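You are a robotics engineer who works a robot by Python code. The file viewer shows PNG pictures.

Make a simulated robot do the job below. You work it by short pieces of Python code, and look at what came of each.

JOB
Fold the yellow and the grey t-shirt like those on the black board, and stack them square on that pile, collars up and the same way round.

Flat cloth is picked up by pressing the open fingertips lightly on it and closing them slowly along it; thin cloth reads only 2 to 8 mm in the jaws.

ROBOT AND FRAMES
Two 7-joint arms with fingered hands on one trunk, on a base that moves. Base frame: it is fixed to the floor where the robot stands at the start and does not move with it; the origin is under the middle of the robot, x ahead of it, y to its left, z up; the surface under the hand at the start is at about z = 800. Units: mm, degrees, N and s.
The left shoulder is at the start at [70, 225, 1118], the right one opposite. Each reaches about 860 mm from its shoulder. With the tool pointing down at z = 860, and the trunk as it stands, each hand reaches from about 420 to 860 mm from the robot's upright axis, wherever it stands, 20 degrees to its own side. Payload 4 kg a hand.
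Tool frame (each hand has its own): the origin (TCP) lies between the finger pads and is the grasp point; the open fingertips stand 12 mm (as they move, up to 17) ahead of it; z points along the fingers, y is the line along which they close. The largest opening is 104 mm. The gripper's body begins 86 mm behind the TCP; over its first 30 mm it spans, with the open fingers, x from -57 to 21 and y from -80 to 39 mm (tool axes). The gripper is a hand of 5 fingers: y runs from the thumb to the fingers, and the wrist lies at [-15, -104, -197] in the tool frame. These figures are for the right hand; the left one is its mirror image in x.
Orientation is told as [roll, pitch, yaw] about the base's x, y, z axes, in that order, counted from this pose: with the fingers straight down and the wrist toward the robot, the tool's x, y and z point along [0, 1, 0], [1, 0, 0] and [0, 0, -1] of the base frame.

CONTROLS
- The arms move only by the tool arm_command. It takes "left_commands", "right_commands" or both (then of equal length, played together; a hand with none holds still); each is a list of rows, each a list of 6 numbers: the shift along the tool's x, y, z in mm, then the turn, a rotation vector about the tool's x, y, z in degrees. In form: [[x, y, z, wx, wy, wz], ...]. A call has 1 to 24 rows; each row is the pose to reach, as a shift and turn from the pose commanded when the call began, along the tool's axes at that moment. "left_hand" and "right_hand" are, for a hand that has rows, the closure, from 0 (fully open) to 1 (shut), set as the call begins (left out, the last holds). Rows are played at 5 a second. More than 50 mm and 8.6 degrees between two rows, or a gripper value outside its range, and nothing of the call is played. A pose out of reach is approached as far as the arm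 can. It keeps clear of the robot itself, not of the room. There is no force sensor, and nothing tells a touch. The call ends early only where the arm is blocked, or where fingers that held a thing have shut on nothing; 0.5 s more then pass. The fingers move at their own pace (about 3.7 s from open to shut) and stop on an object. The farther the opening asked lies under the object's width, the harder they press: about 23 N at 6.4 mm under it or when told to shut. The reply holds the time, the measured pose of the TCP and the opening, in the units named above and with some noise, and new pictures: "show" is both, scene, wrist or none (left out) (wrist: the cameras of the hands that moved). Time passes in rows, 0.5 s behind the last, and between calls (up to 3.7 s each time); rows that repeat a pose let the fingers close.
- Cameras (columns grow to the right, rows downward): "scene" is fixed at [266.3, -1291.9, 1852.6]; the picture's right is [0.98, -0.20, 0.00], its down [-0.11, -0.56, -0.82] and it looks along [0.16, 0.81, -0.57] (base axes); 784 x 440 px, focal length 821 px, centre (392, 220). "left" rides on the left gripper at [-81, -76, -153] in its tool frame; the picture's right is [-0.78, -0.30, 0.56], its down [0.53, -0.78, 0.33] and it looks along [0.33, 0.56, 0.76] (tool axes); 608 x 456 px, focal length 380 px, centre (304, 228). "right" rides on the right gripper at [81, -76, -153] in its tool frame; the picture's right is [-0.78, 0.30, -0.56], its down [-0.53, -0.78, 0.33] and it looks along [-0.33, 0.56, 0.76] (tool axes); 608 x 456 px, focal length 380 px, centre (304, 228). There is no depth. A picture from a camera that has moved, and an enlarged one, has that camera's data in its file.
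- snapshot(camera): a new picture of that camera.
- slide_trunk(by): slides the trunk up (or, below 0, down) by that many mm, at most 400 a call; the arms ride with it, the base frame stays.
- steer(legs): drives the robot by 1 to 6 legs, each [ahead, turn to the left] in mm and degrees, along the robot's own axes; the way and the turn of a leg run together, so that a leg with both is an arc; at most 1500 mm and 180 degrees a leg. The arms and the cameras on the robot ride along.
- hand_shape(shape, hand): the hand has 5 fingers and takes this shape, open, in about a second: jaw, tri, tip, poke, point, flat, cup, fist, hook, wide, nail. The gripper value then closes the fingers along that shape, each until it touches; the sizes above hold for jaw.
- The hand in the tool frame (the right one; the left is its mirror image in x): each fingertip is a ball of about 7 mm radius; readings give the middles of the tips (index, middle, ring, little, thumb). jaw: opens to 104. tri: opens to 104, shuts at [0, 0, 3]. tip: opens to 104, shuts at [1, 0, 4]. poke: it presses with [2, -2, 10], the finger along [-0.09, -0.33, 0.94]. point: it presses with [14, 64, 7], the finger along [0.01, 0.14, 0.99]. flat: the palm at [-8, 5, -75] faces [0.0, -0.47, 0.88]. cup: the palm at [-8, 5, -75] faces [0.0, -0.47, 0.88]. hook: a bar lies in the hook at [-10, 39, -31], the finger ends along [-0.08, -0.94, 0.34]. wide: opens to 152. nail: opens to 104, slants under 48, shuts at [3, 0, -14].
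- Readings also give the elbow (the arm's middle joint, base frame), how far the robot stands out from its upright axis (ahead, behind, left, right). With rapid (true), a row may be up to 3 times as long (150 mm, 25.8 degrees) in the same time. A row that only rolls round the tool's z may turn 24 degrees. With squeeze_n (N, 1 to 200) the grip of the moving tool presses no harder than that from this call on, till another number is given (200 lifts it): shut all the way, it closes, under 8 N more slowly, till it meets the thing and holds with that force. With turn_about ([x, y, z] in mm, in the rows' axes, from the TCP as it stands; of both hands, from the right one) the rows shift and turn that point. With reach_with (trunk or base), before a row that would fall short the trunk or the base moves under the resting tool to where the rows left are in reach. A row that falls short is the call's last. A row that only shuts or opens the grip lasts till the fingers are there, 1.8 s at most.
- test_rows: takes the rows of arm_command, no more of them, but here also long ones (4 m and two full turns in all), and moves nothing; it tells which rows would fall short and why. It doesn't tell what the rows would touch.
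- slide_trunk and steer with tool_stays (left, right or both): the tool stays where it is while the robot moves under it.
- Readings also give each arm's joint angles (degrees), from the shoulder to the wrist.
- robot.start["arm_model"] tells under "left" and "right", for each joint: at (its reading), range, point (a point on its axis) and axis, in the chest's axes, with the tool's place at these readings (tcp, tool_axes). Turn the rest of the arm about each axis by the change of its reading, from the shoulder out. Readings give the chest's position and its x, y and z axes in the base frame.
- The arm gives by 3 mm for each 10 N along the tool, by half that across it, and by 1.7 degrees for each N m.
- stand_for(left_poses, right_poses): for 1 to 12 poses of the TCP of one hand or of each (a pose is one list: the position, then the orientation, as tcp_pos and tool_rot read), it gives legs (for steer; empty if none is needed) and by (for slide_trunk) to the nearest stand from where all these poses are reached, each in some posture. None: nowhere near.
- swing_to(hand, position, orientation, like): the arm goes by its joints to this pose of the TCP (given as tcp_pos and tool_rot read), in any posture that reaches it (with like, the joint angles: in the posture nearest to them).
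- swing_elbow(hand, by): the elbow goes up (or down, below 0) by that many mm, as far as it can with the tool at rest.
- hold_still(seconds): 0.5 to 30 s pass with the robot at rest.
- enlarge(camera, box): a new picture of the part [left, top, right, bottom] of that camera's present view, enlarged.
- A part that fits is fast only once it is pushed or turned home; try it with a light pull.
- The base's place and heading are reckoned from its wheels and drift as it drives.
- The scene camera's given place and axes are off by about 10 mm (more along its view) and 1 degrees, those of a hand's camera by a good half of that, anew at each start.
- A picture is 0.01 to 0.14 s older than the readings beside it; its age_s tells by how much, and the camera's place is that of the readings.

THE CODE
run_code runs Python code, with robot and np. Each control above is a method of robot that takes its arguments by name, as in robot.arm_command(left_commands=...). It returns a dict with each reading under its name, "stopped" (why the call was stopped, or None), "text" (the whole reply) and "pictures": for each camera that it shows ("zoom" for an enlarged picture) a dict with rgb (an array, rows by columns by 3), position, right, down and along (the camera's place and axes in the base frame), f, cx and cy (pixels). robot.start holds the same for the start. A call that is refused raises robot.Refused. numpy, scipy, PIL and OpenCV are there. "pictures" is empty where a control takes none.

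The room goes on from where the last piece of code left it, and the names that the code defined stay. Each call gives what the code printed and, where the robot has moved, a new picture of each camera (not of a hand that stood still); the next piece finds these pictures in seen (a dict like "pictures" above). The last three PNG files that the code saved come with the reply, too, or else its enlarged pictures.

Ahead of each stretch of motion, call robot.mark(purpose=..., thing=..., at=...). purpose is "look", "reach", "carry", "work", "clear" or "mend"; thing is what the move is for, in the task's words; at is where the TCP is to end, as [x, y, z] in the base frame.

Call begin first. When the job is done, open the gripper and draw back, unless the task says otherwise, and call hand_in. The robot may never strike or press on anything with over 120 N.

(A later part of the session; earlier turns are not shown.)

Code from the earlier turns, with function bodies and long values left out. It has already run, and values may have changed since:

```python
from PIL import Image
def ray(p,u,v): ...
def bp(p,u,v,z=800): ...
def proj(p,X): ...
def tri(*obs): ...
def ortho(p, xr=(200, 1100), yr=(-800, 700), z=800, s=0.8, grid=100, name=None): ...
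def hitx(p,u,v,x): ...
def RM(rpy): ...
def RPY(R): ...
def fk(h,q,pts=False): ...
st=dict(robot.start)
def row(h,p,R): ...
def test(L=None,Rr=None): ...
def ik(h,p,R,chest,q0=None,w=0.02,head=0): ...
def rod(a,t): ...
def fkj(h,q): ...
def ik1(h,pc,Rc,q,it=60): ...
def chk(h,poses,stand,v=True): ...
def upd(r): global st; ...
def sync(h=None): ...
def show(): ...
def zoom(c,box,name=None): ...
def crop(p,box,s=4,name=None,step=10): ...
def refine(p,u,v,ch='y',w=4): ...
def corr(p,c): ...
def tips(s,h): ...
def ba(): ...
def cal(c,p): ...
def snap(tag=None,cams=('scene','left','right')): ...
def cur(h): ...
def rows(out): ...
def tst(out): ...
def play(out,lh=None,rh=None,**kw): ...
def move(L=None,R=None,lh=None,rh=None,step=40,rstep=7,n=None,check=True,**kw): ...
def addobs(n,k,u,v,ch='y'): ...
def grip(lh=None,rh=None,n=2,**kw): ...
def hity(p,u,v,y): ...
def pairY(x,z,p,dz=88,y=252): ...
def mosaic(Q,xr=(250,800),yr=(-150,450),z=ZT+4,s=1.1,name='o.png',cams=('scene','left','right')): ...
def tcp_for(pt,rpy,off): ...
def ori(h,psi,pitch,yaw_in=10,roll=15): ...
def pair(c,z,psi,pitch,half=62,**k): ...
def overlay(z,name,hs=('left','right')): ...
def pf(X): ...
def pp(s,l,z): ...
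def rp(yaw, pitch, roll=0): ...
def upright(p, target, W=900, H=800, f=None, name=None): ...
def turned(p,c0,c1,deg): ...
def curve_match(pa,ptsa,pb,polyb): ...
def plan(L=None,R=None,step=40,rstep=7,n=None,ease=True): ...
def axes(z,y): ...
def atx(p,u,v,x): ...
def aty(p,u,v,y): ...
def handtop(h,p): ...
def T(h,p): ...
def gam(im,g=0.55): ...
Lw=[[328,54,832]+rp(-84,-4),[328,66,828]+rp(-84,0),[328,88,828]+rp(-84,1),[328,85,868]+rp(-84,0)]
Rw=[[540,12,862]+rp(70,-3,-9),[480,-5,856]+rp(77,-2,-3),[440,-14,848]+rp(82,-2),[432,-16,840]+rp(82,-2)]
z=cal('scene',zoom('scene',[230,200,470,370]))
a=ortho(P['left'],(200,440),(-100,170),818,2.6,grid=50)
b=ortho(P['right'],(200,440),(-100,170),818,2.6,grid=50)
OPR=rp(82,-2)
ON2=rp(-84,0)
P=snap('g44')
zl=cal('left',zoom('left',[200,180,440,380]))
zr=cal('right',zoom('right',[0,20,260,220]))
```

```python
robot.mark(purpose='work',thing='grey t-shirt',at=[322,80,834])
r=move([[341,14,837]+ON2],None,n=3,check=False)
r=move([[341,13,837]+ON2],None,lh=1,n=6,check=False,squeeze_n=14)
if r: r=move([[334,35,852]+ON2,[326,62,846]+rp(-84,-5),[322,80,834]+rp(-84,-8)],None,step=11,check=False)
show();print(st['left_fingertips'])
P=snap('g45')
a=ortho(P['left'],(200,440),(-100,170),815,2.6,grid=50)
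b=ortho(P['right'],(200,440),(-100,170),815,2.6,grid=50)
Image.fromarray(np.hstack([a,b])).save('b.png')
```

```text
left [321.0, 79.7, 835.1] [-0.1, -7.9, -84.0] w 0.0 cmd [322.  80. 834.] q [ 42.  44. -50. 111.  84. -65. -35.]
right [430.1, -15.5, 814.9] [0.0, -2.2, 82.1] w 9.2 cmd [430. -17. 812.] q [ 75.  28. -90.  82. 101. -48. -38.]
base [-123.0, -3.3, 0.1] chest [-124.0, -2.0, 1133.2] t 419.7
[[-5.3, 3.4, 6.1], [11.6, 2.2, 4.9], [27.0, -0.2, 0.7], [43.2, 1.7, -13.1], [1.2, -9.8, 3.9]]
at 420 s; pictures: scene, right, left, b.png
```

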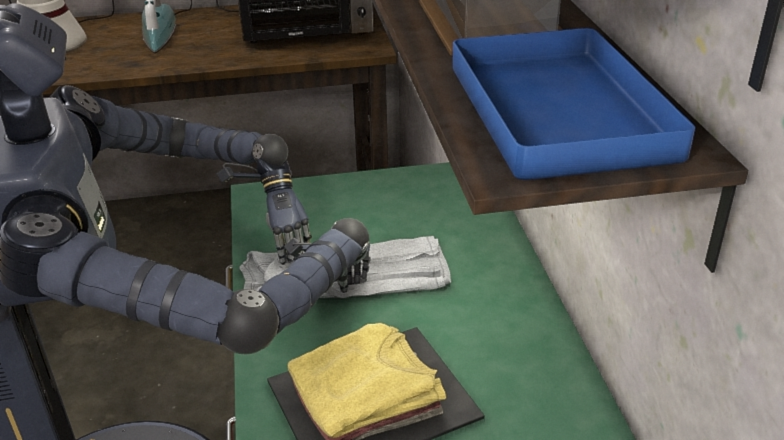

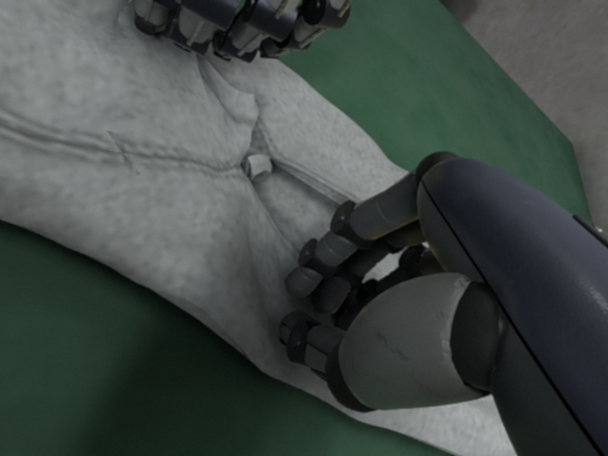

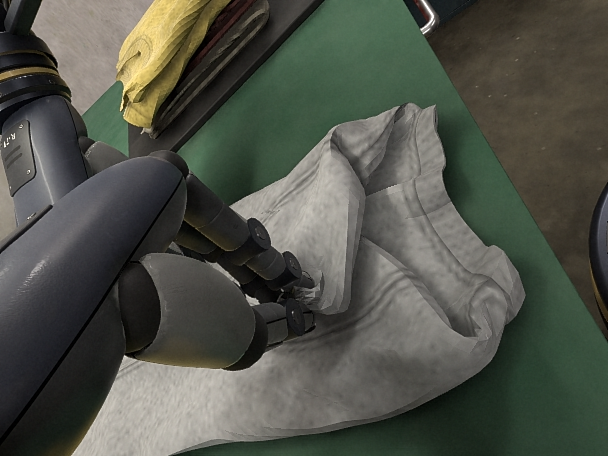

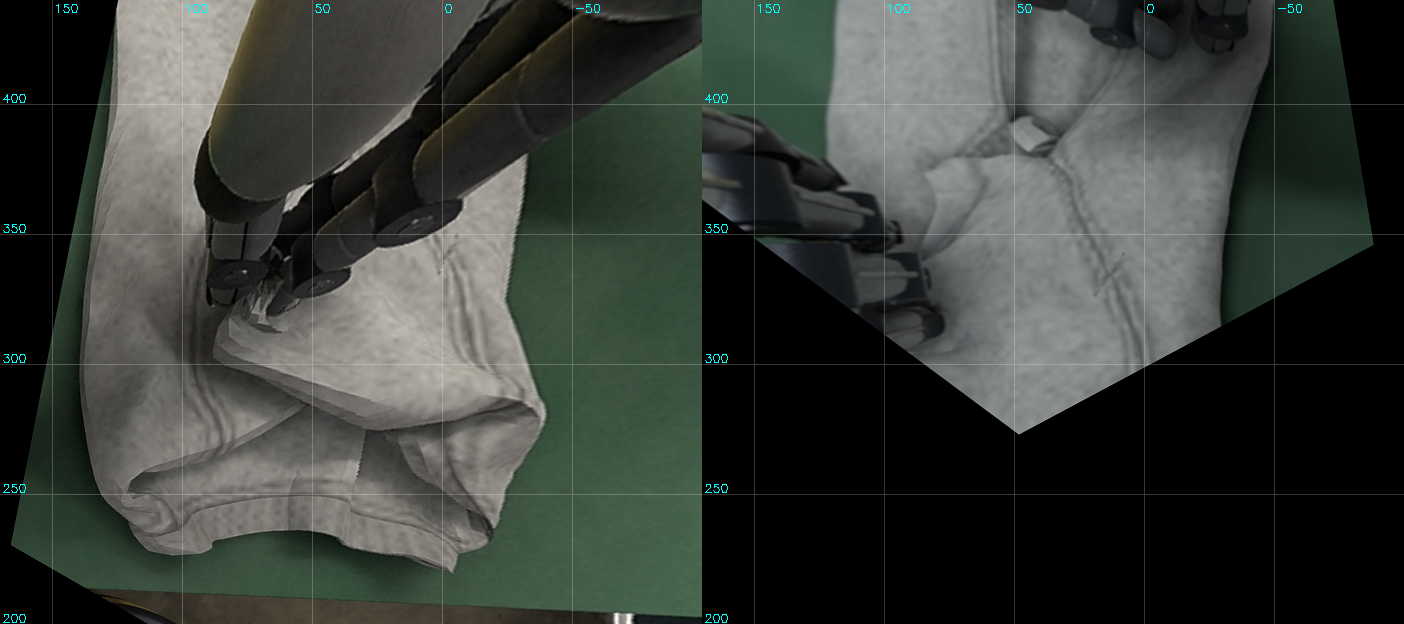

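```python
robot.mark(purpose='work',thing='grey t-shirt',at=[333,56,828])
r=move([[328,68,831]+rp(-84,-5),[333,56,828]+rp(-84,-2)],None,step=9,check=False)
robot.mark(purpose='clear',thing='grey t-shirt',at=[310,60,872])
r=move([[333,57,828]+rp(-84,0),[333,72,828]+rp(-84,1),[332,92,829]+rp(-84,1),[318,80,872]+rp(-84,0)],None,lh=0.84,step=11,rstep=3,check=False,squeeze_n=40)
show()
P=snap('g46')
a=ortho(P['left'],(200,440),(-100,170),815,2.6,grid=50)
b=ortho(P['right'],(200,440),(-100,170),815,2.6,grid=50)
Image.fromarray(np.hstack([a,b])).save('b.png')
```

```text
left [316.4, 80.6, 873.8] [-0.1, 0.2, -84.1] w 18.7 cmd [318.  80. 872.] q [ 50.  41. -52. 114.  82. -76. -24.]
right [430.3, -15.6, 814.9] [0.0, -2.2, 82.1] w 9.2 cmd [430. -17. 812.] q [ 75.  28. -90.  82. 101. -48. -38.]
base [-123.0, -3.3, 0.1] chest [-124.1, -1.8, 1133.2] t 423.8
at 424 s; pictures: scene, left, b.png
```

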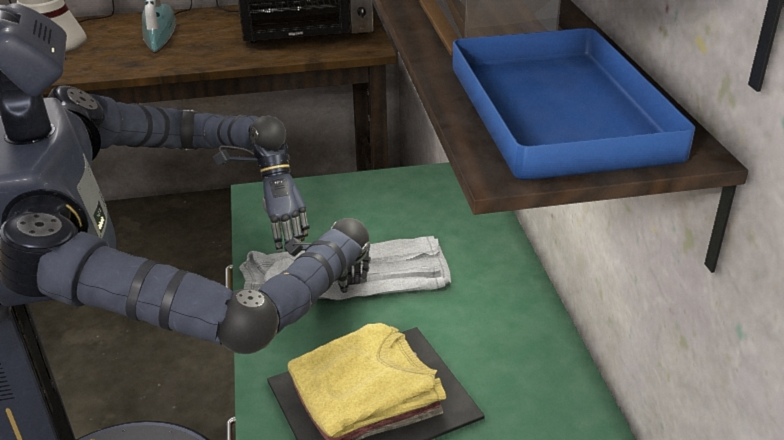

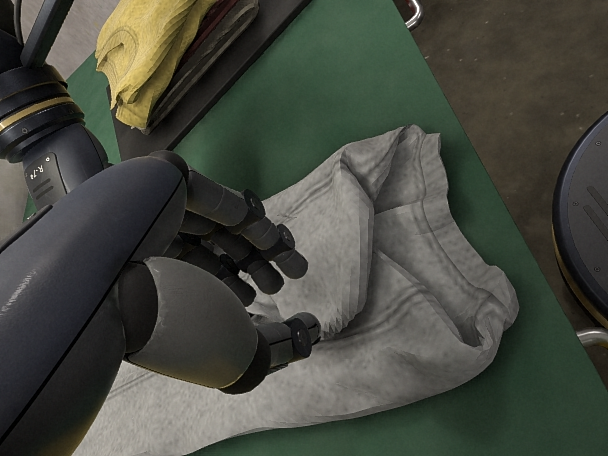

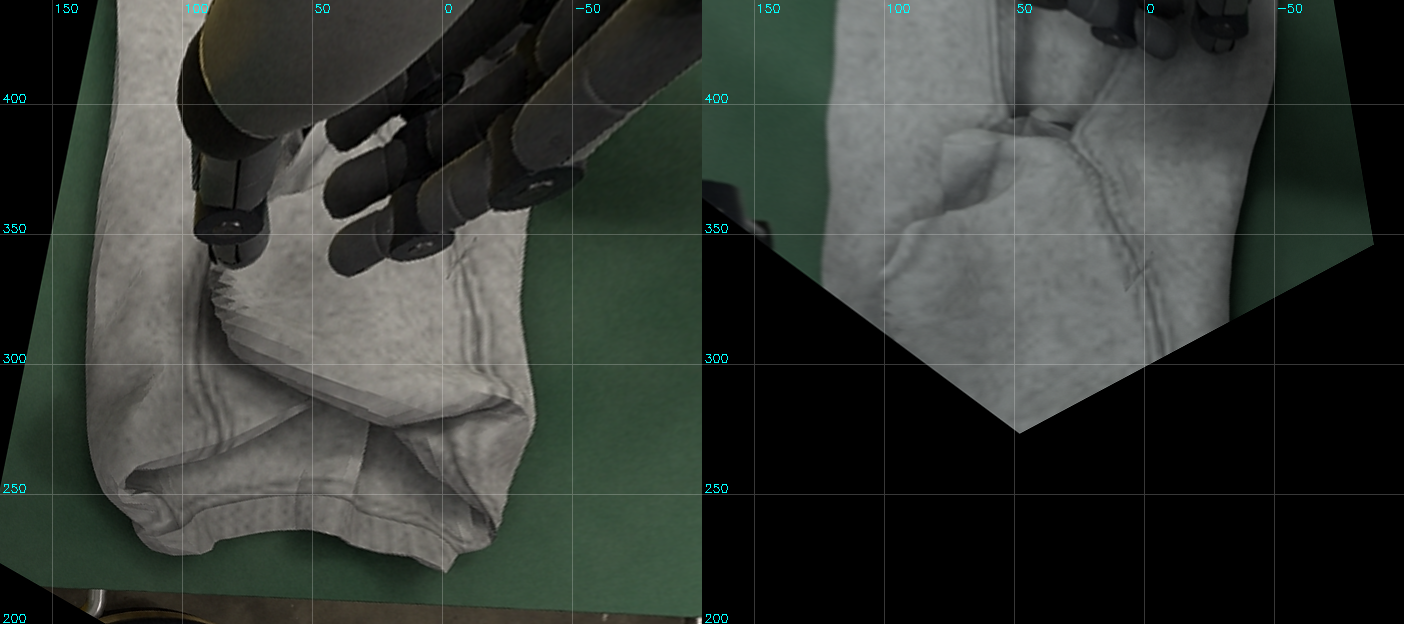

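```python
OPL=rp(-84,0);OPR=rp(85,0)
robot.mark(purpose='work',thing='grey t-shirt',at=[290,-24,817])
r=move([[305,105,858]+OPL,[296,113,838]+OPL,[295,114,826]+OPL,[295,114,811]+OPL],
       [[425,-17,842]+OPR,[330,-8,856]+OPR,[293,0,842]+OPR,[292,0,817]+OPR],lh=0.86,rh=0.86,step=22,rstep=5,squeeze_n=40)
show()
if r: r=move(None,[[290,-24,817]+OPR],step=7,check=False)
show()
P=snap('g47')
a=ortho(P['left'],(200,440),(-100,170),812,2.6,grid=50)
b=ortho(P['right'],(200,440),(-100,170),812,2.6,grid=50)
Image.fromarray(np.hstack([a,b])).save('b.png')
z=cal('scene',zoom('scene',[230,200,470,370]));Image.fromarray(z['rgb']).save('a.png')
```

```text
11 rows: every row is in reach
left [294.1, 113.8, 814.3] [0.0, 0.0, -84.1] w 15.5 cmd [295. 114. 811.] q [ 40.  48. -52. 116.  80. -68. -32.]
right [292.4, 0.4, 818.4] [0.0, -0.1, 85.1] w 15.6 cmd [292.   0. 817.] q [ 78.  35. -98. 112.  81. -44.  -9.]
base [-123.0, -3.3, 0.1] chest [-124.1, -2.2, 1133.0] t 426.4
left [294.2, 113.7, 814.7] [0.0, -0.1, -84.1] w 11.6 cmd [295. 114. 811.] q [ 40.  48. -52. 116.  80. -68. -32.]
right [290.6, -23.2, 817.9] [0.1, -0.1, 85.1] w 15.8 cmd [290. -24. 817.] q [ 78.  39. -98. 114.  82. -44. -12.]
base [-123.0, -3.3, 0.1] chest [-124.1, -2.2, 1132.9] t 427.9
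at 428 s; pictures: scene, right, left, b.png, a.png
```

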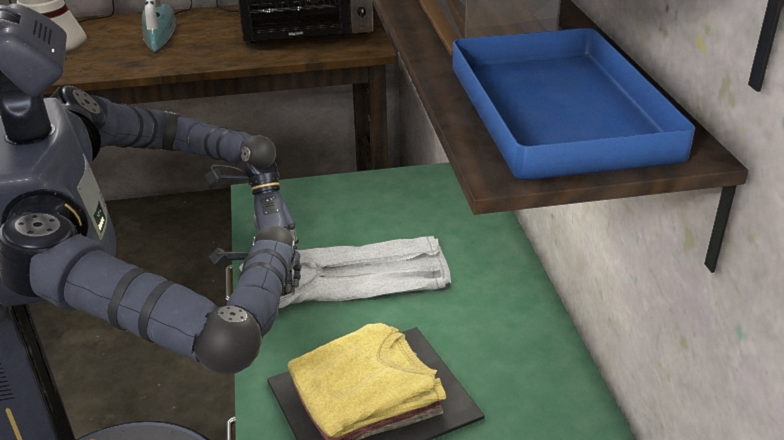

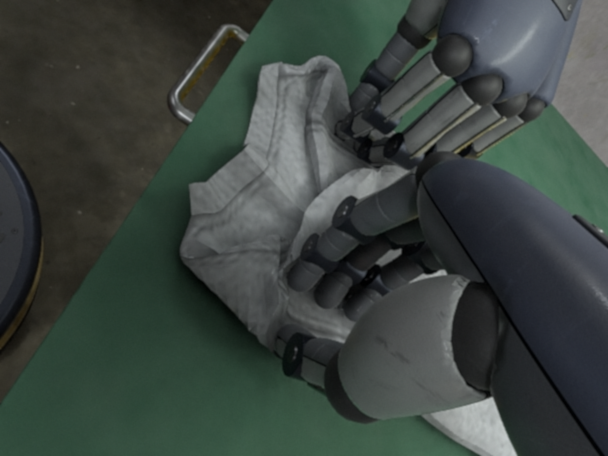

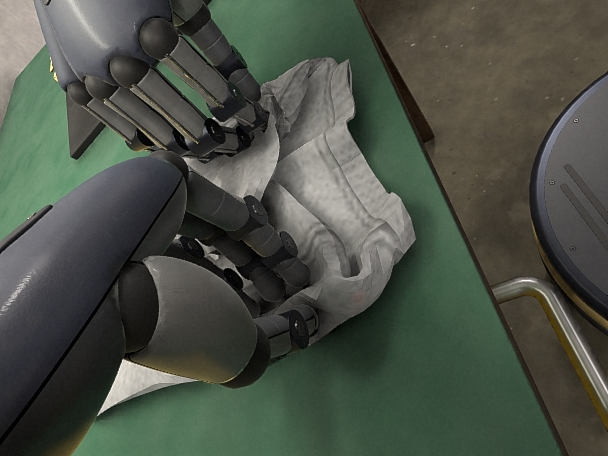

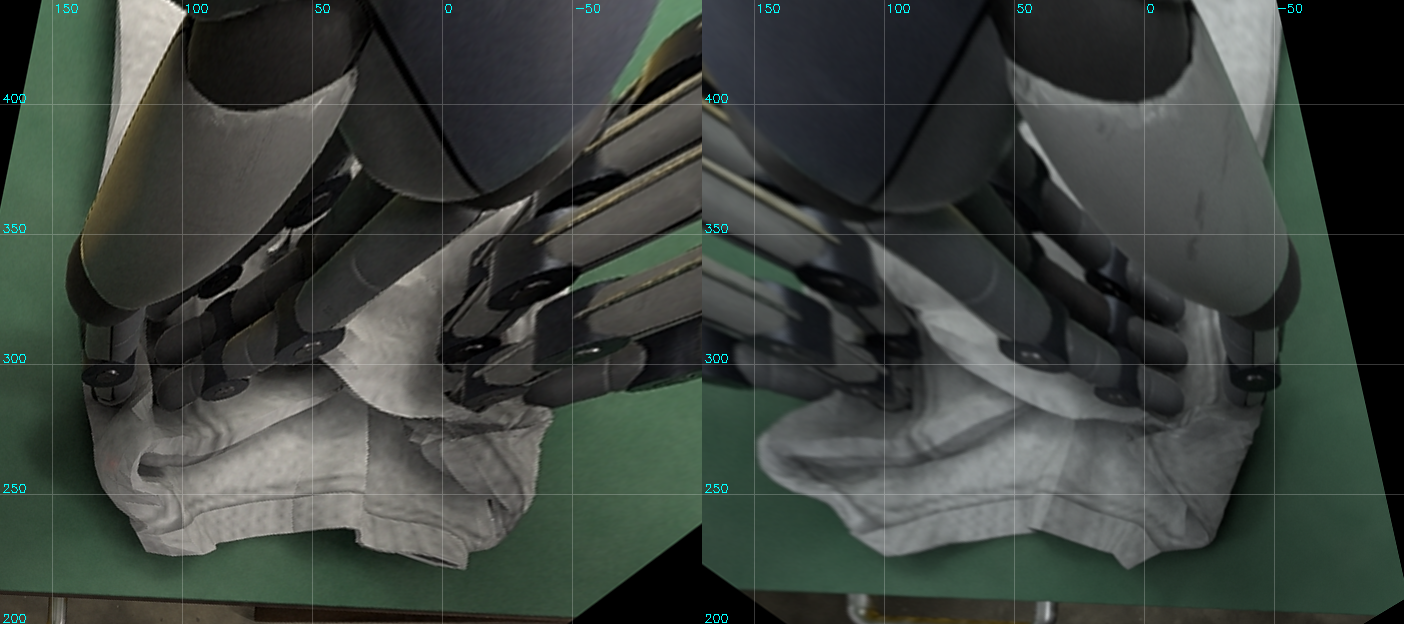

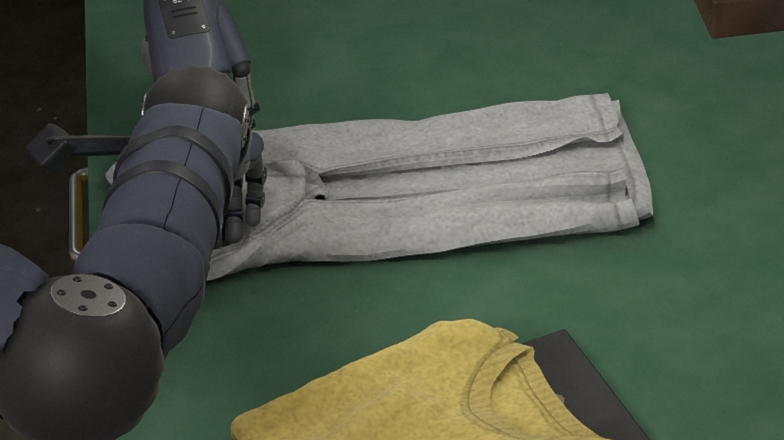

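```python
stands=[(-123,1133),(-123,1180),(-123,1210),(-160,1133),(-160,1180)]
for c,z_,pit in(((630,33),813,-4),((630,33),813,-10),((440,39),990,-15),((330,43),900,-20),((278,45),840,-20),((240,46),836,-5),((260,46),890,-8)):
    a,b=pair(c,z_,-2,pit,half=62)
    T('left',a);T('right',b)
```

```text
left [632, 95, 813, -14, -4, -12] [39, 36, 32, 17, -22]
right [628, -29, 813, 14, -4, 8] [32, 30, 27, 17, -11]
left [632, 95, 813, -13, -10, -12] [42, 40, 37, 33, 21]
right [628, -29, 813, 13, -10, 8] [35, 33, 30, 27, 20]
left [442, 101, 990, -12, -15, -12] [26, 26, 27, 34, 34]
right [438, -23, 990, 12, -15, 8] [28, 28, 29, 36, 36]
left [332, 105, 900, -11, -20, -13] [4, 8, 11, 11, 14]
right [328, -19, 900, 11, -20, 9] [8, 12, 15, 14, 18]
left [280, 107, 840, -11, -20, -13] [1, 7, 11, 7, 12]
right [276, -17, 840, 11, -20, 9] [6, 11, 16, 11, 16]
left [242, 108, 836, -14, -5, -12] [-16, 4, 8, 4, 9]
right [238, -16, 836, 14, -5, 8] [3, 8, 12, 9, 13]
left [262, 108, 890, -14, -8, -12] [-33, -2, 3, 3, 6]
right [258, -16, 890, 14, -8, 8] [1, 5, 7, 7, 10]
at 428 s; pictures: none, as the robot has not moved
```

```python
robot.mark(purpose='clear',thing='grey t-shirt',at=[294,114,897])
r=upd(robot.slide_trunk(by=85));sync();show()
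S=[-124,-2,st['chest position'][2],0]
P0=snap('g48')
a,b=pair((615,33),862,-2,-5,half=62)
robot.mark(purpose='reach',thing='grey t-shirt',at=a[:3])
r=move([[430,112,895]+rp(-50,-3,-5),a],[[430,-35,895]+rp(48,-3,5),b],lh=0.68,rh=0.68,step=32,rstep=7)
show();print(tips(st,'left').round(0),tips(st,'right').round(0))
P=snap('g49')
a=ortho(P['left'],(480,700),(-100,170),808,2.6,grid=50)
b=ortho(P['right'],(480,700),(-100,170),808,2.6,grid=50)
c=ortho(P0['left'],(200,420),(-100,170),814,2.6,grid=50)
d=ortho(P0['right'],(200,420),(-100,170),814,2.6,grid=50)
Image.fromarray(np.vstack([np.hstack([a,b]),np.hstack([c,d])])).save('b.png')
z=cal('scene',zoom('scene',[230,200,470,340]));Image.fromarray(z['rgb']).save('a.png')
ortho(z,(180,720),(-160,260),812,1.8,grid=50,name='c.png');
```

```text
left [294.3, 114.4, 896.8] [-0.1, 0.1, -84.1] w 12.8 cmd [294.3 114.4 896.8] q [ 41.  48. -53. 116.  80. -68. -32.]
right [291.0, -23.1, 901.7] [0.1, 0.0, 85.1] w 15.8 cmd [291.  -23.1 901.7] q [ 79.  39. -99. 114.  83. -43. -12.]
base [-123.0, -3.3, 0.1] chest [-123.3, -1.8, 1218.6] t 429.8
14 rows: every row is in reach
left [616.6, 95.2, 863.2] [-14.3, -4.9, -11.8] w 30.3 cmd [617.2  95.  862. ] q [ 56.  14. -46.  51.  49. -48.  14.]
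right [612.7, -29.8, 864.4] [14.0, -5.1, 8.1] w 33.0 cmd [612.8 -29.  862. ] q [ 71.  13. -86.  51.  58. -36.  45.]
base [-123.0, -3.3, 0.1] chest [-123.8, -2.1, 1218.1] t 433.3
[[638.  83. 862.]
 [643.  99. 859.]
 [647. 117. 858.]
 [651. 133. 866.]
 [594.  99. 858.]] [[635. -20. 864.]
 [638. -36. 860.]
 [641. -52. 860.]
 [646. -70. 869.]
 [589. -33. 859.]]
at 433 s; pictures: scene, right, left, b.png, a.png, c.png
```

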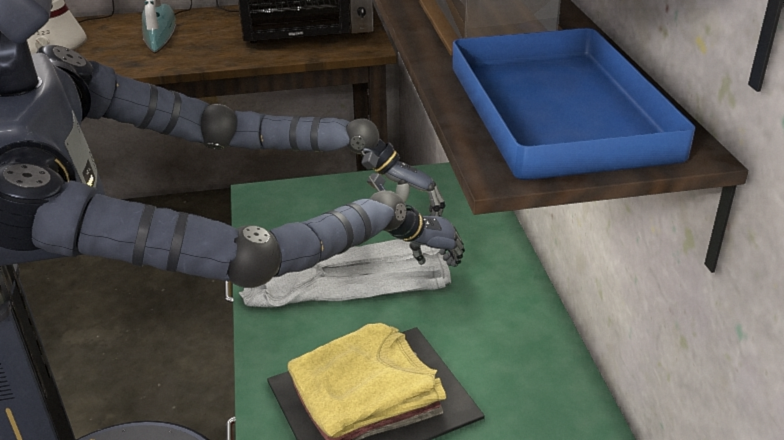

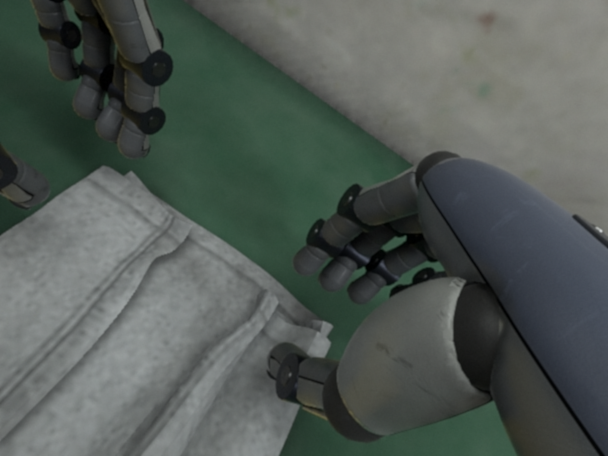

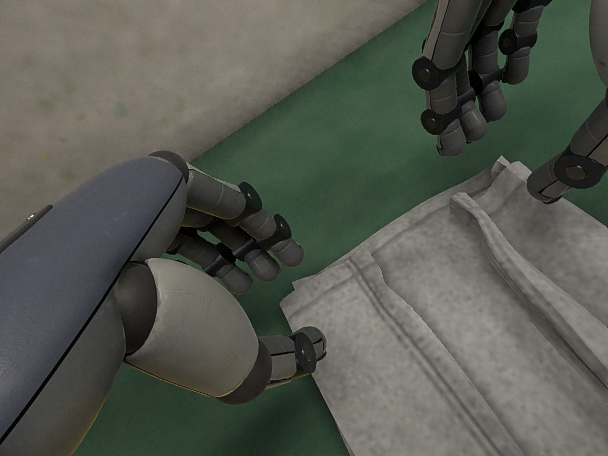

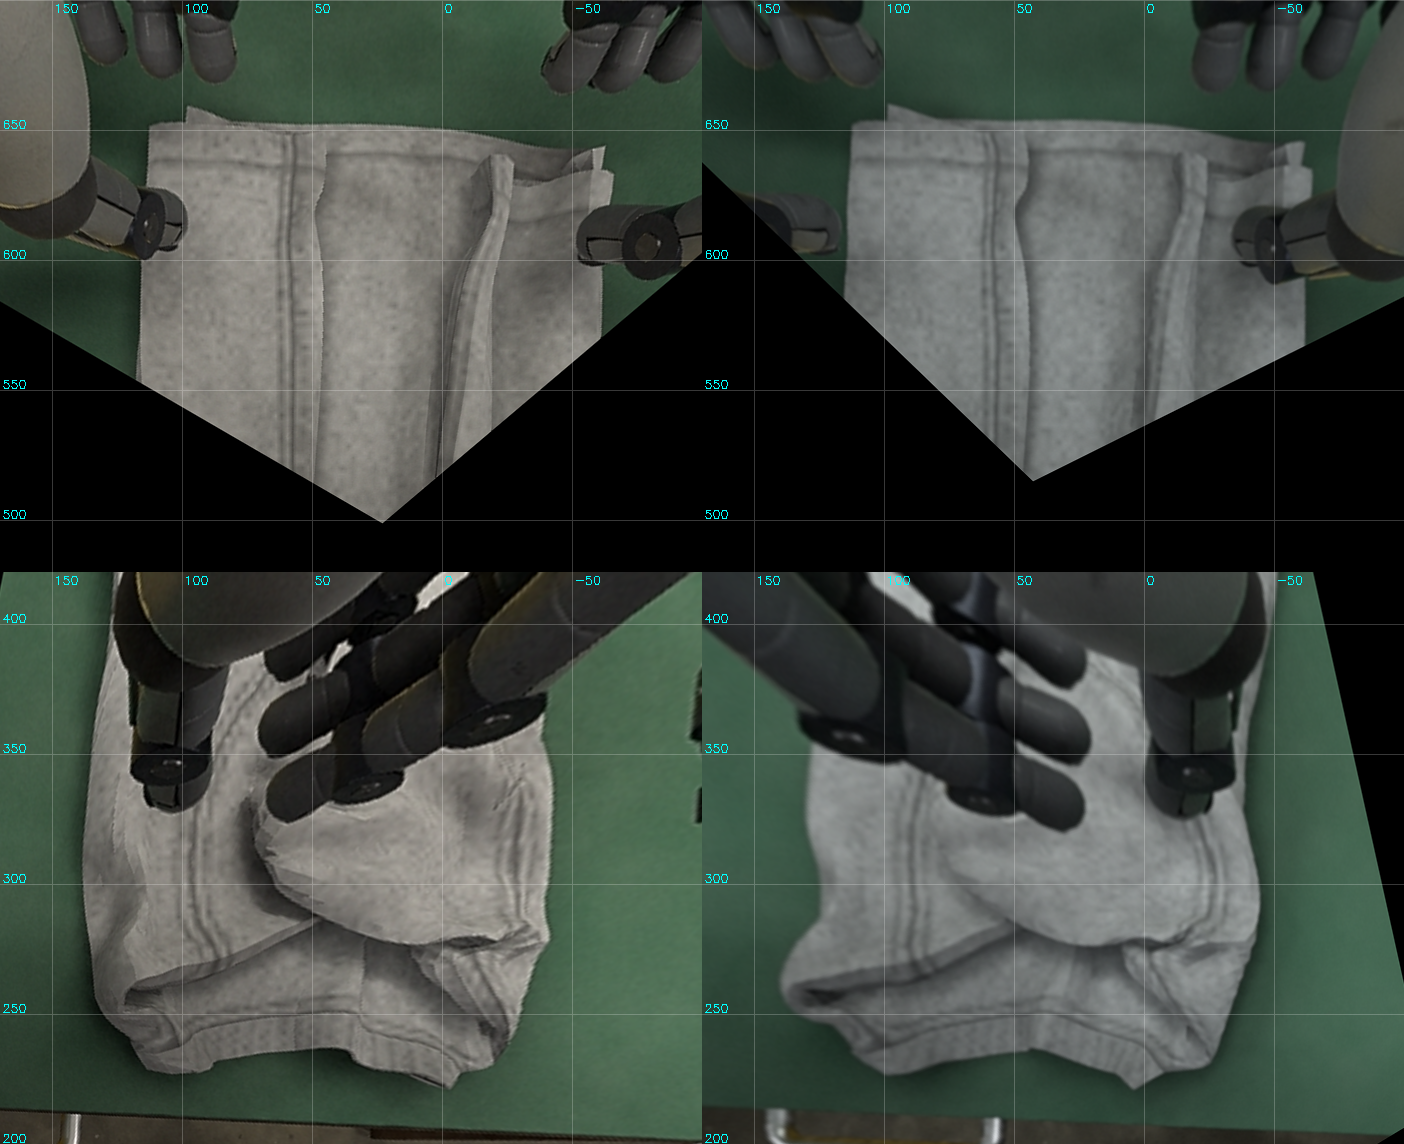

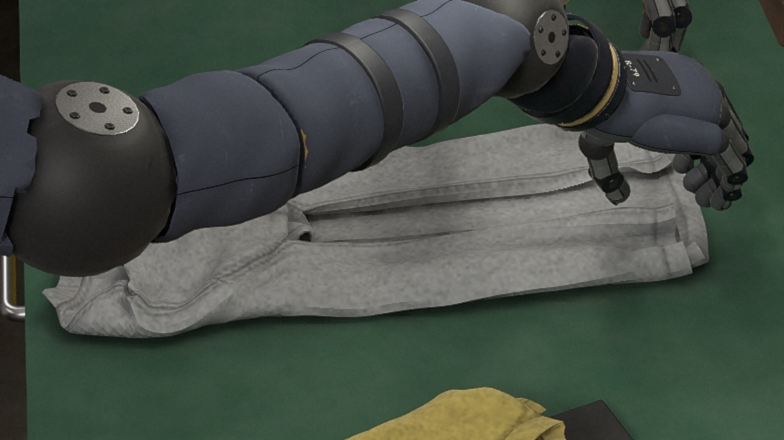

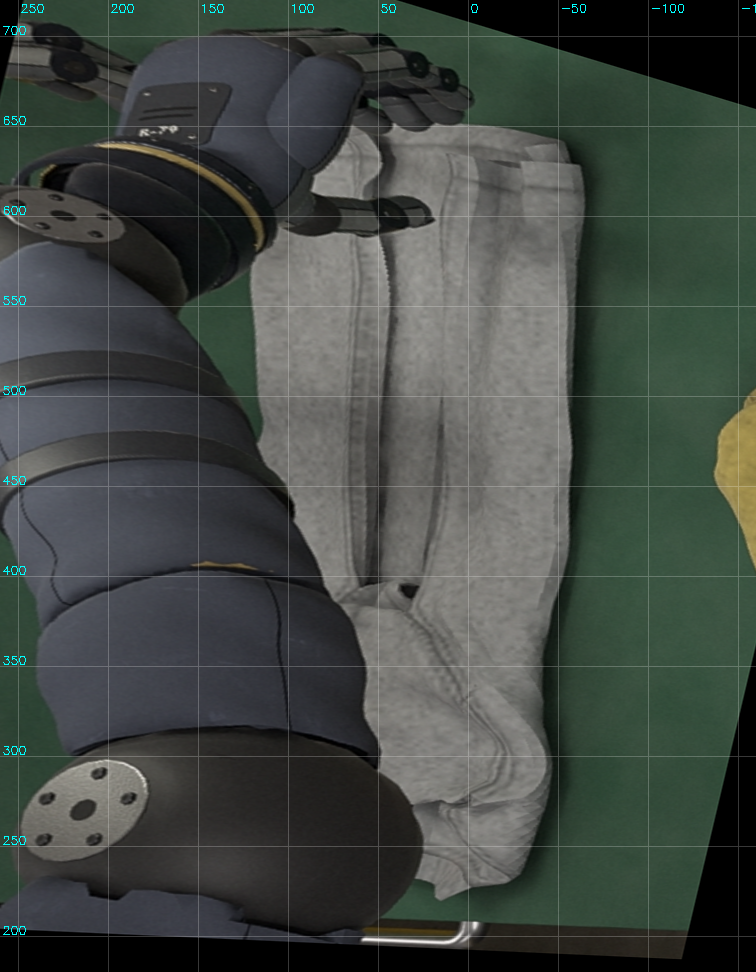

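```python
ps=-3.5
a,b=pair((627,25),812.5,ps,1,half=60)
a1,b1=pair((626,25),830,ps,-1,half=60)
robot.mark(purpose='reach',thing='grey t-shirt',at=a[:3])
r=move([a1,a],[b1,b],step=16,rstep=4)
show();print(tips(st,'left').round(0),tips(st,'right').round(0))
P0=snap('g50')
robot.mark(purpose='work',thing='grey t-shirt',at=[596,88,860])
a,b=pair((615,26),812.5,ps,1,half=60)
if r: r=move([a],[b],lh=1,rh=1,n=7,check=False,squeeze_n=16)
a1,b1=pair((610,26),832,ps,0,half=60);a,b=pair((590,27),862,ps,-3,half=60)
if r: r=move([a1,a],[b1,b],step=13,check=False)
show();print(st['left_fingertips'],st['right_fingertips'])
P=snap('g51')
z=cal('scene',zoom('scene',[370,200,490,310]));Image.fromarray(z['rgb']).save('a.png')
Image.fromarray(np.hstack([P0['left']['rgb'],P0['right']['rgb']])).save('b.png')
```

```text
6 rows: every row is in reach
left [630.9, 84.8, 816.8] [-15.4, 0.5, -13.5] w 30.6 cmd [630.7  84.9 812.5] q [ 66.  -0. -41.  13.  61. -41. -12.]
right [622.8, -36.0, 816.7] [15.3, 0.5, 6.5] w 33.2 cmd [623.3 -34.9 812.5] q [ 67.   2. -80.  27.  73. -35.  23.]
base [-123.0, -3.3, 0.1] chest [-124.9, -2.3, 1218.3] t 434.9
[[652.  72. 814.]
 [656.  89. 810.]
 [661. 105. 809.]
 [667. 122. 816.]
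 [608.  89. 814.]] [[645. -27. 814.]
 [647. -43. 810.]
 [650. -59. 809.]
 [655. -77. 817.]
 [599. -38. 814.]]
left [593.5, 87.2, 863.8] [-14.6, -2.9, -13.4] w 0.0 cmd [593.7  86.9 862. ] q [ 54.  17. -48.  58.  50. -51.  17.]
right [585.8, -34.4, 864.1] [14.6, -3.0, 6.3] w 0.0 cmd [586.3 -32.9 862. ] q [ 72.  18. -89.  61.  55. -39.  55.]
base [-123.0, -3.3, 0.1] chest [-123.7, -1.8, 1217.6] t 438.5
[[-2.0, 5.4, 4.2], [10.8, 6.7, 2.8], [27.6, 0.2, -0.3], [43.4, 1.9, -11.7], [3.2, -8.8, 4.0]] [[3.1, 3.8, 3.8], [-12.2, 5.4, 4.0], [-27.2, 0.2, 2.0], [-42.8, 1.6, -11.5], [-3.5, -7.5, 3.1]]
at 439 s; pictures: scene, right, left, a.png, b.png
```

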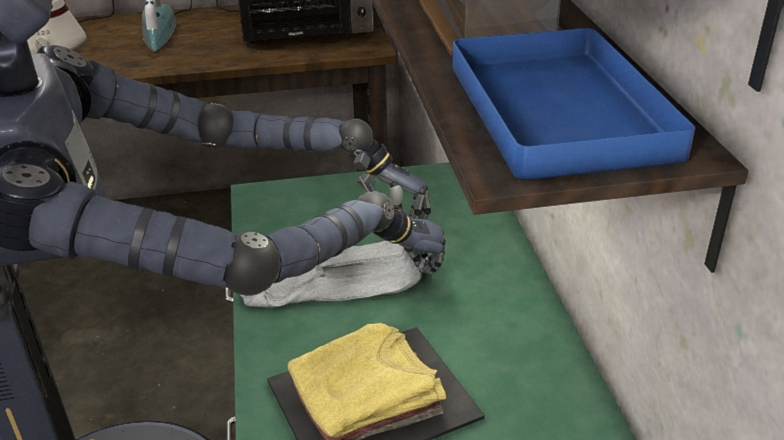

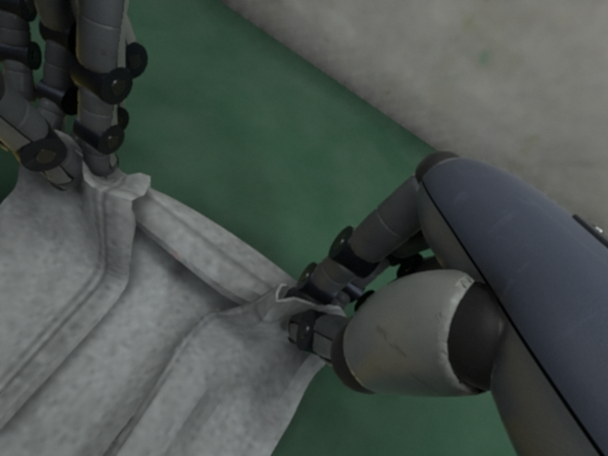

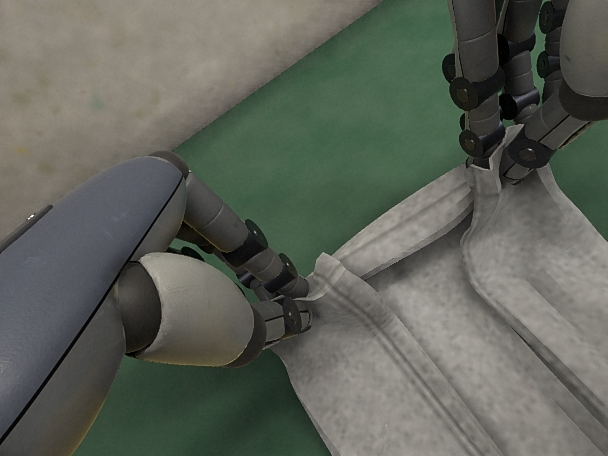

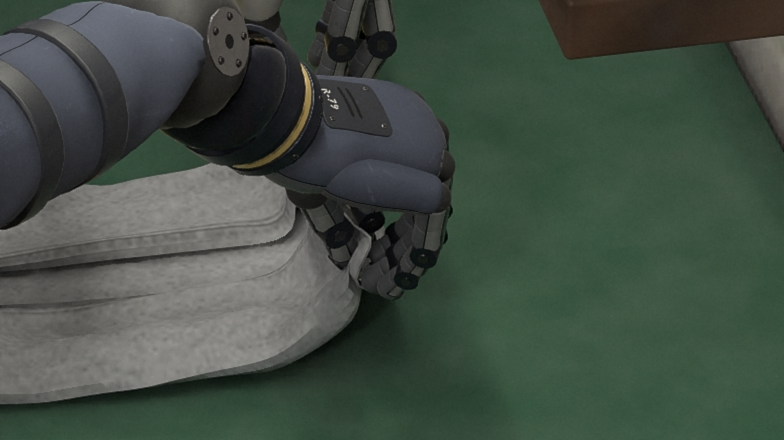

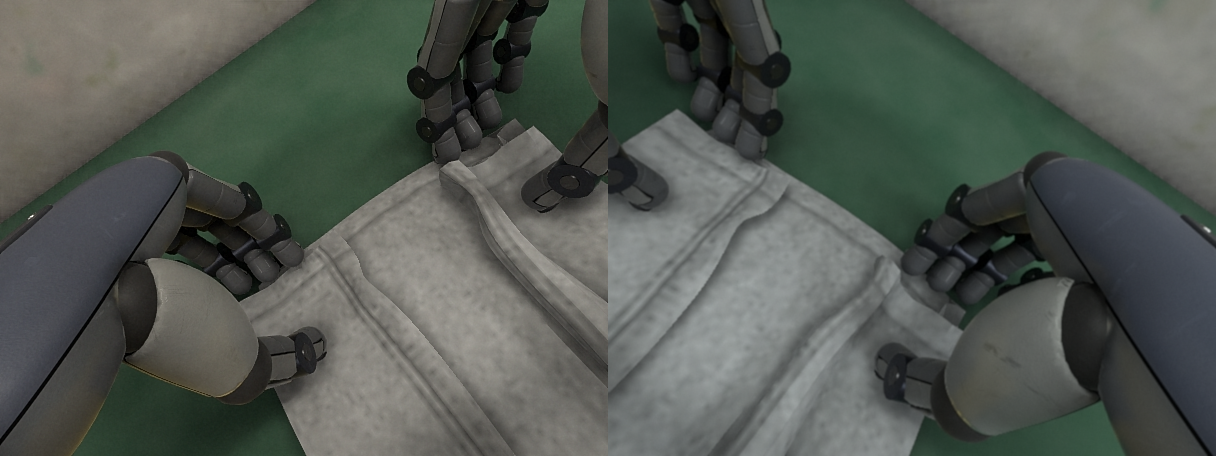

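```python
W=[((530,31),908,-7),((440,37),932,-13),((355,42),905,-19),((312,45),868,-21),((294,46),848,-21)]
Lw=[pair(c,z_,ps,p,half=61)[0] for c,z_,p in W];Rw=[pair(c,z_,ps,p,half=61)[1] for c,z_,p in W]
print(chk('left',Lw,S,False),chk('right',Rw,S,False))
robot.mark(purpose='work',thing='grey t-shirt',at=Lw[-1][:3])
r=move(Lw,Rw,step=22,rstep=5)
show()
P=snap('g52')
z=cal('scene',zoom('scene',[220,210,400,330]));Image.fromarray(z['rgb']).save('a.png')
a=ortho(P['left'],(200,480),(-100,170),825,2.6,grid=50)
b=ortho(P['right'],(200,480),(-100,170),825,2.6,grid=50)
Image.fromarray(np.hstack([a,b])).save('b.png')
ortho(z,(180,520),(-160,260),815,2.2,grid=50,name='c.png');
```

```text
[55, 33, 17, 14, 14] [47, 33, 19, 17, 18]
18 rows: every row is in reach
left [297.5, 107.1, 848.6] [-11.2, -20.6, -14.0] w 0.0 cmd [297.7 106.9 848. ] q [  2.  46. -43. 130.  -4. -48.  58.]
right [289.5, -15.0, 848.9] [11.1, -20.5, 7.1] w 0.0 cmd [290.3 -14.9 848. ] q [  50.   34. -101.  126.  -16.  -79.  101.]
base [-123.0, -3.3, 0.1] chest [-123.8, -2.0, 1218.5] t 442.6
at 443 s; pictures: scene, right, left, a.png, b.png, c.png
```

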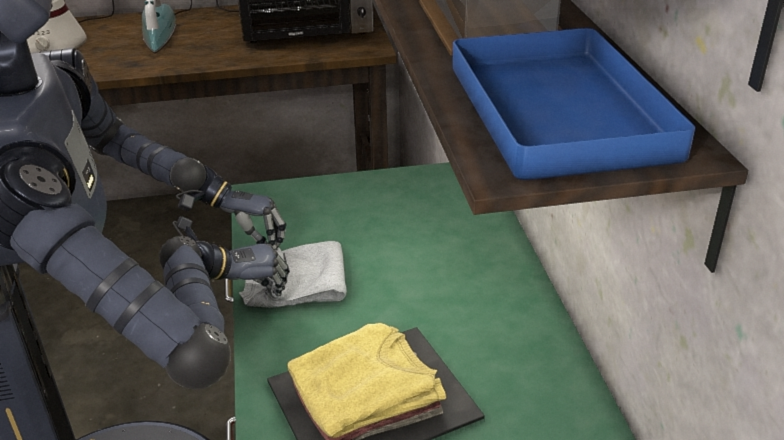

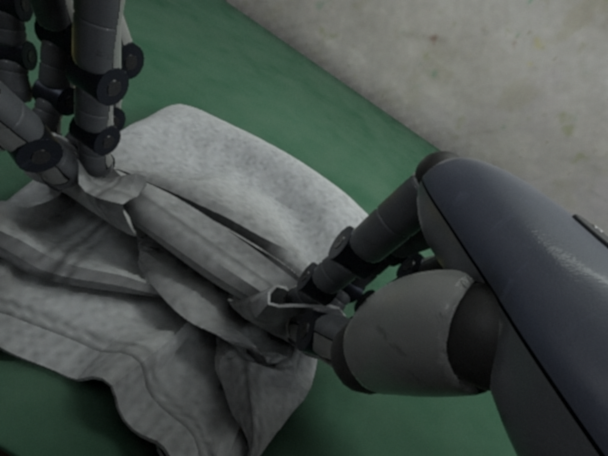

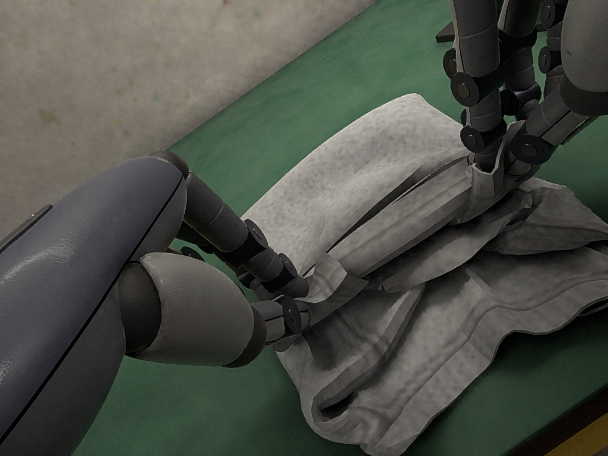

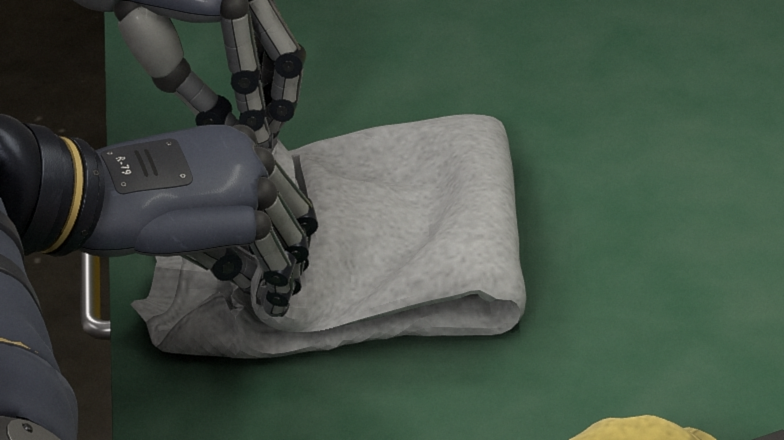

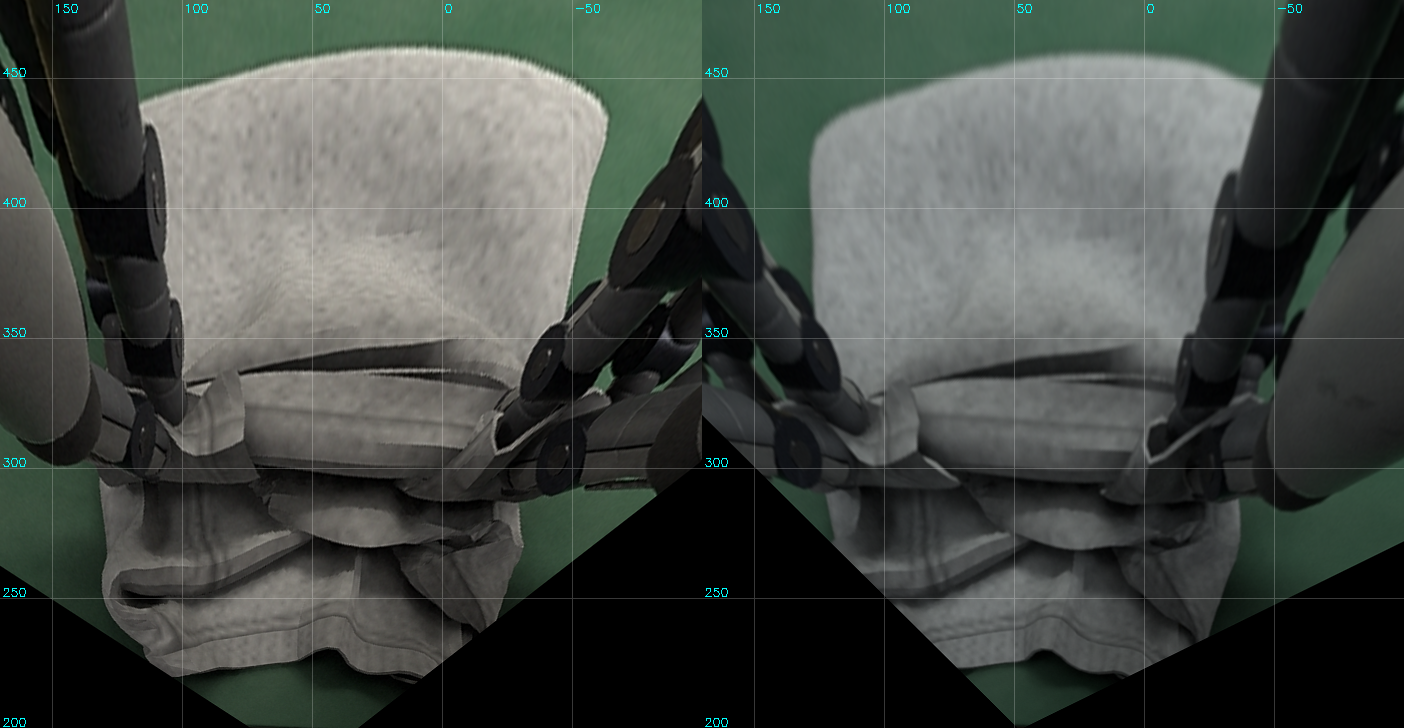

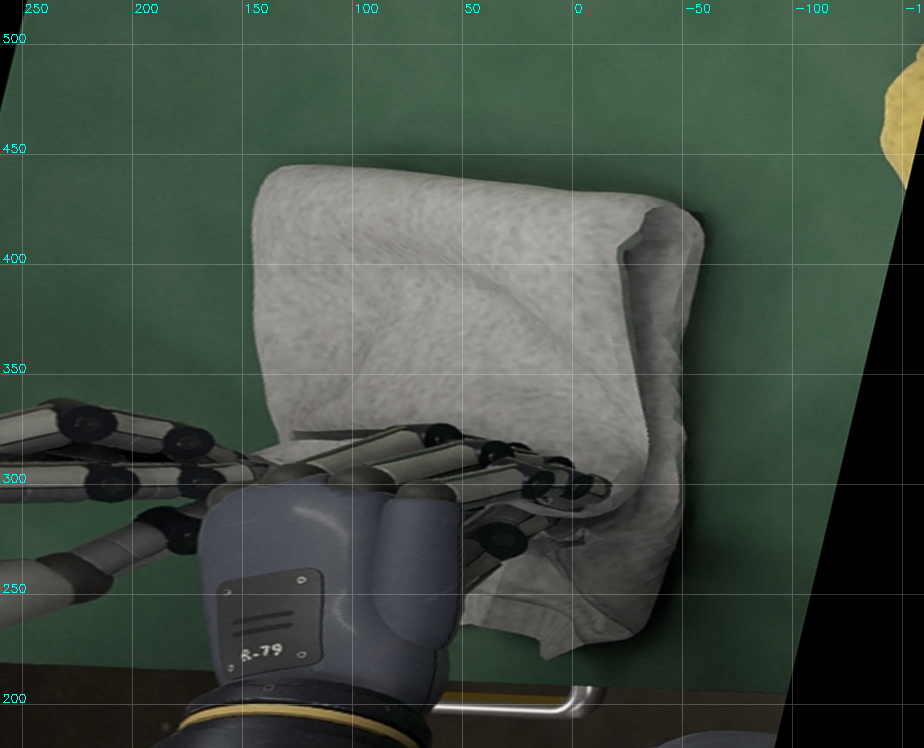

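```python
a,b=pair((280,46),844,ps,-18,half=61)
robot.mark(purpose='work',thing='grey t-shirt',at=a[:3])
r=move([a],[b],n=3)
W=[((277,46),843,-10),((255,48),841,-2),((228,49),838,2),((226,49),848,2),((262,48),895,-2)]
Lw=[pair(c,z_,ps,p,half=61,yaw_in=yi)[0] for (c,z_,p),yi in zip(W,(11,14,16,16,14))];Rw=[pair(c,z_,ps,p,half=61,yaw_in=yi)[1] for (c,z_,p),yi in zip(W,(11,14,16,16,14))]
print(chk('left',Lw,S,False),chk('right',Rw,S,False))
robot.mark(purpose='clear',thing='grey t-shirt',at=Lw[-1][:3])
r=move(Lw,Rw,lh=0.8,rh=0.8,step=11,rstep=3,squeeze_n=40)
show()
P=snap('g53')
z=cal('scene',zoom('scene',[220,210,400,330]));Image.fromarray(z['rgb']).save('a.png')
a=ortho(P['left'],(200,480),(-100,170),825,2.6,grid=50)
b=ortho(P['right'],(200,480),(-100,170),825,2.6,grid=50)
Image.fromarray(np.hstack([a,b])).save('b.png')
ortho(z,(180,520),(-160,260),815,2.2,grid=50,name='c.png');
```

```text
3 rows: every row is in reach
[13, 12, 10, 9, 7] [16, 15, 13, 12, 10]
17 rows: every row is in reach
left [265.2, 108.5, 895.6] [-14.6, -2.1, -17.7] w 22.8 cmd [265.7 108.9 895. ] q [ 19.  51. -44. 137.  31. -68.  52.]
right [257.3, -13.0, 896.5] [14.7, -1.8, 10.5] w 21.4 cmd [258.3 -12.9 895. ] q [ 60.  36. -92. 134.  19. -79.  95.]
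base [-123.0, -3.3, 0.1] chest [-123.7, -1.9, 1217.5] t 448.0
at 448 s; pictures: scene, right, left, a.png, b.png, c.png
```

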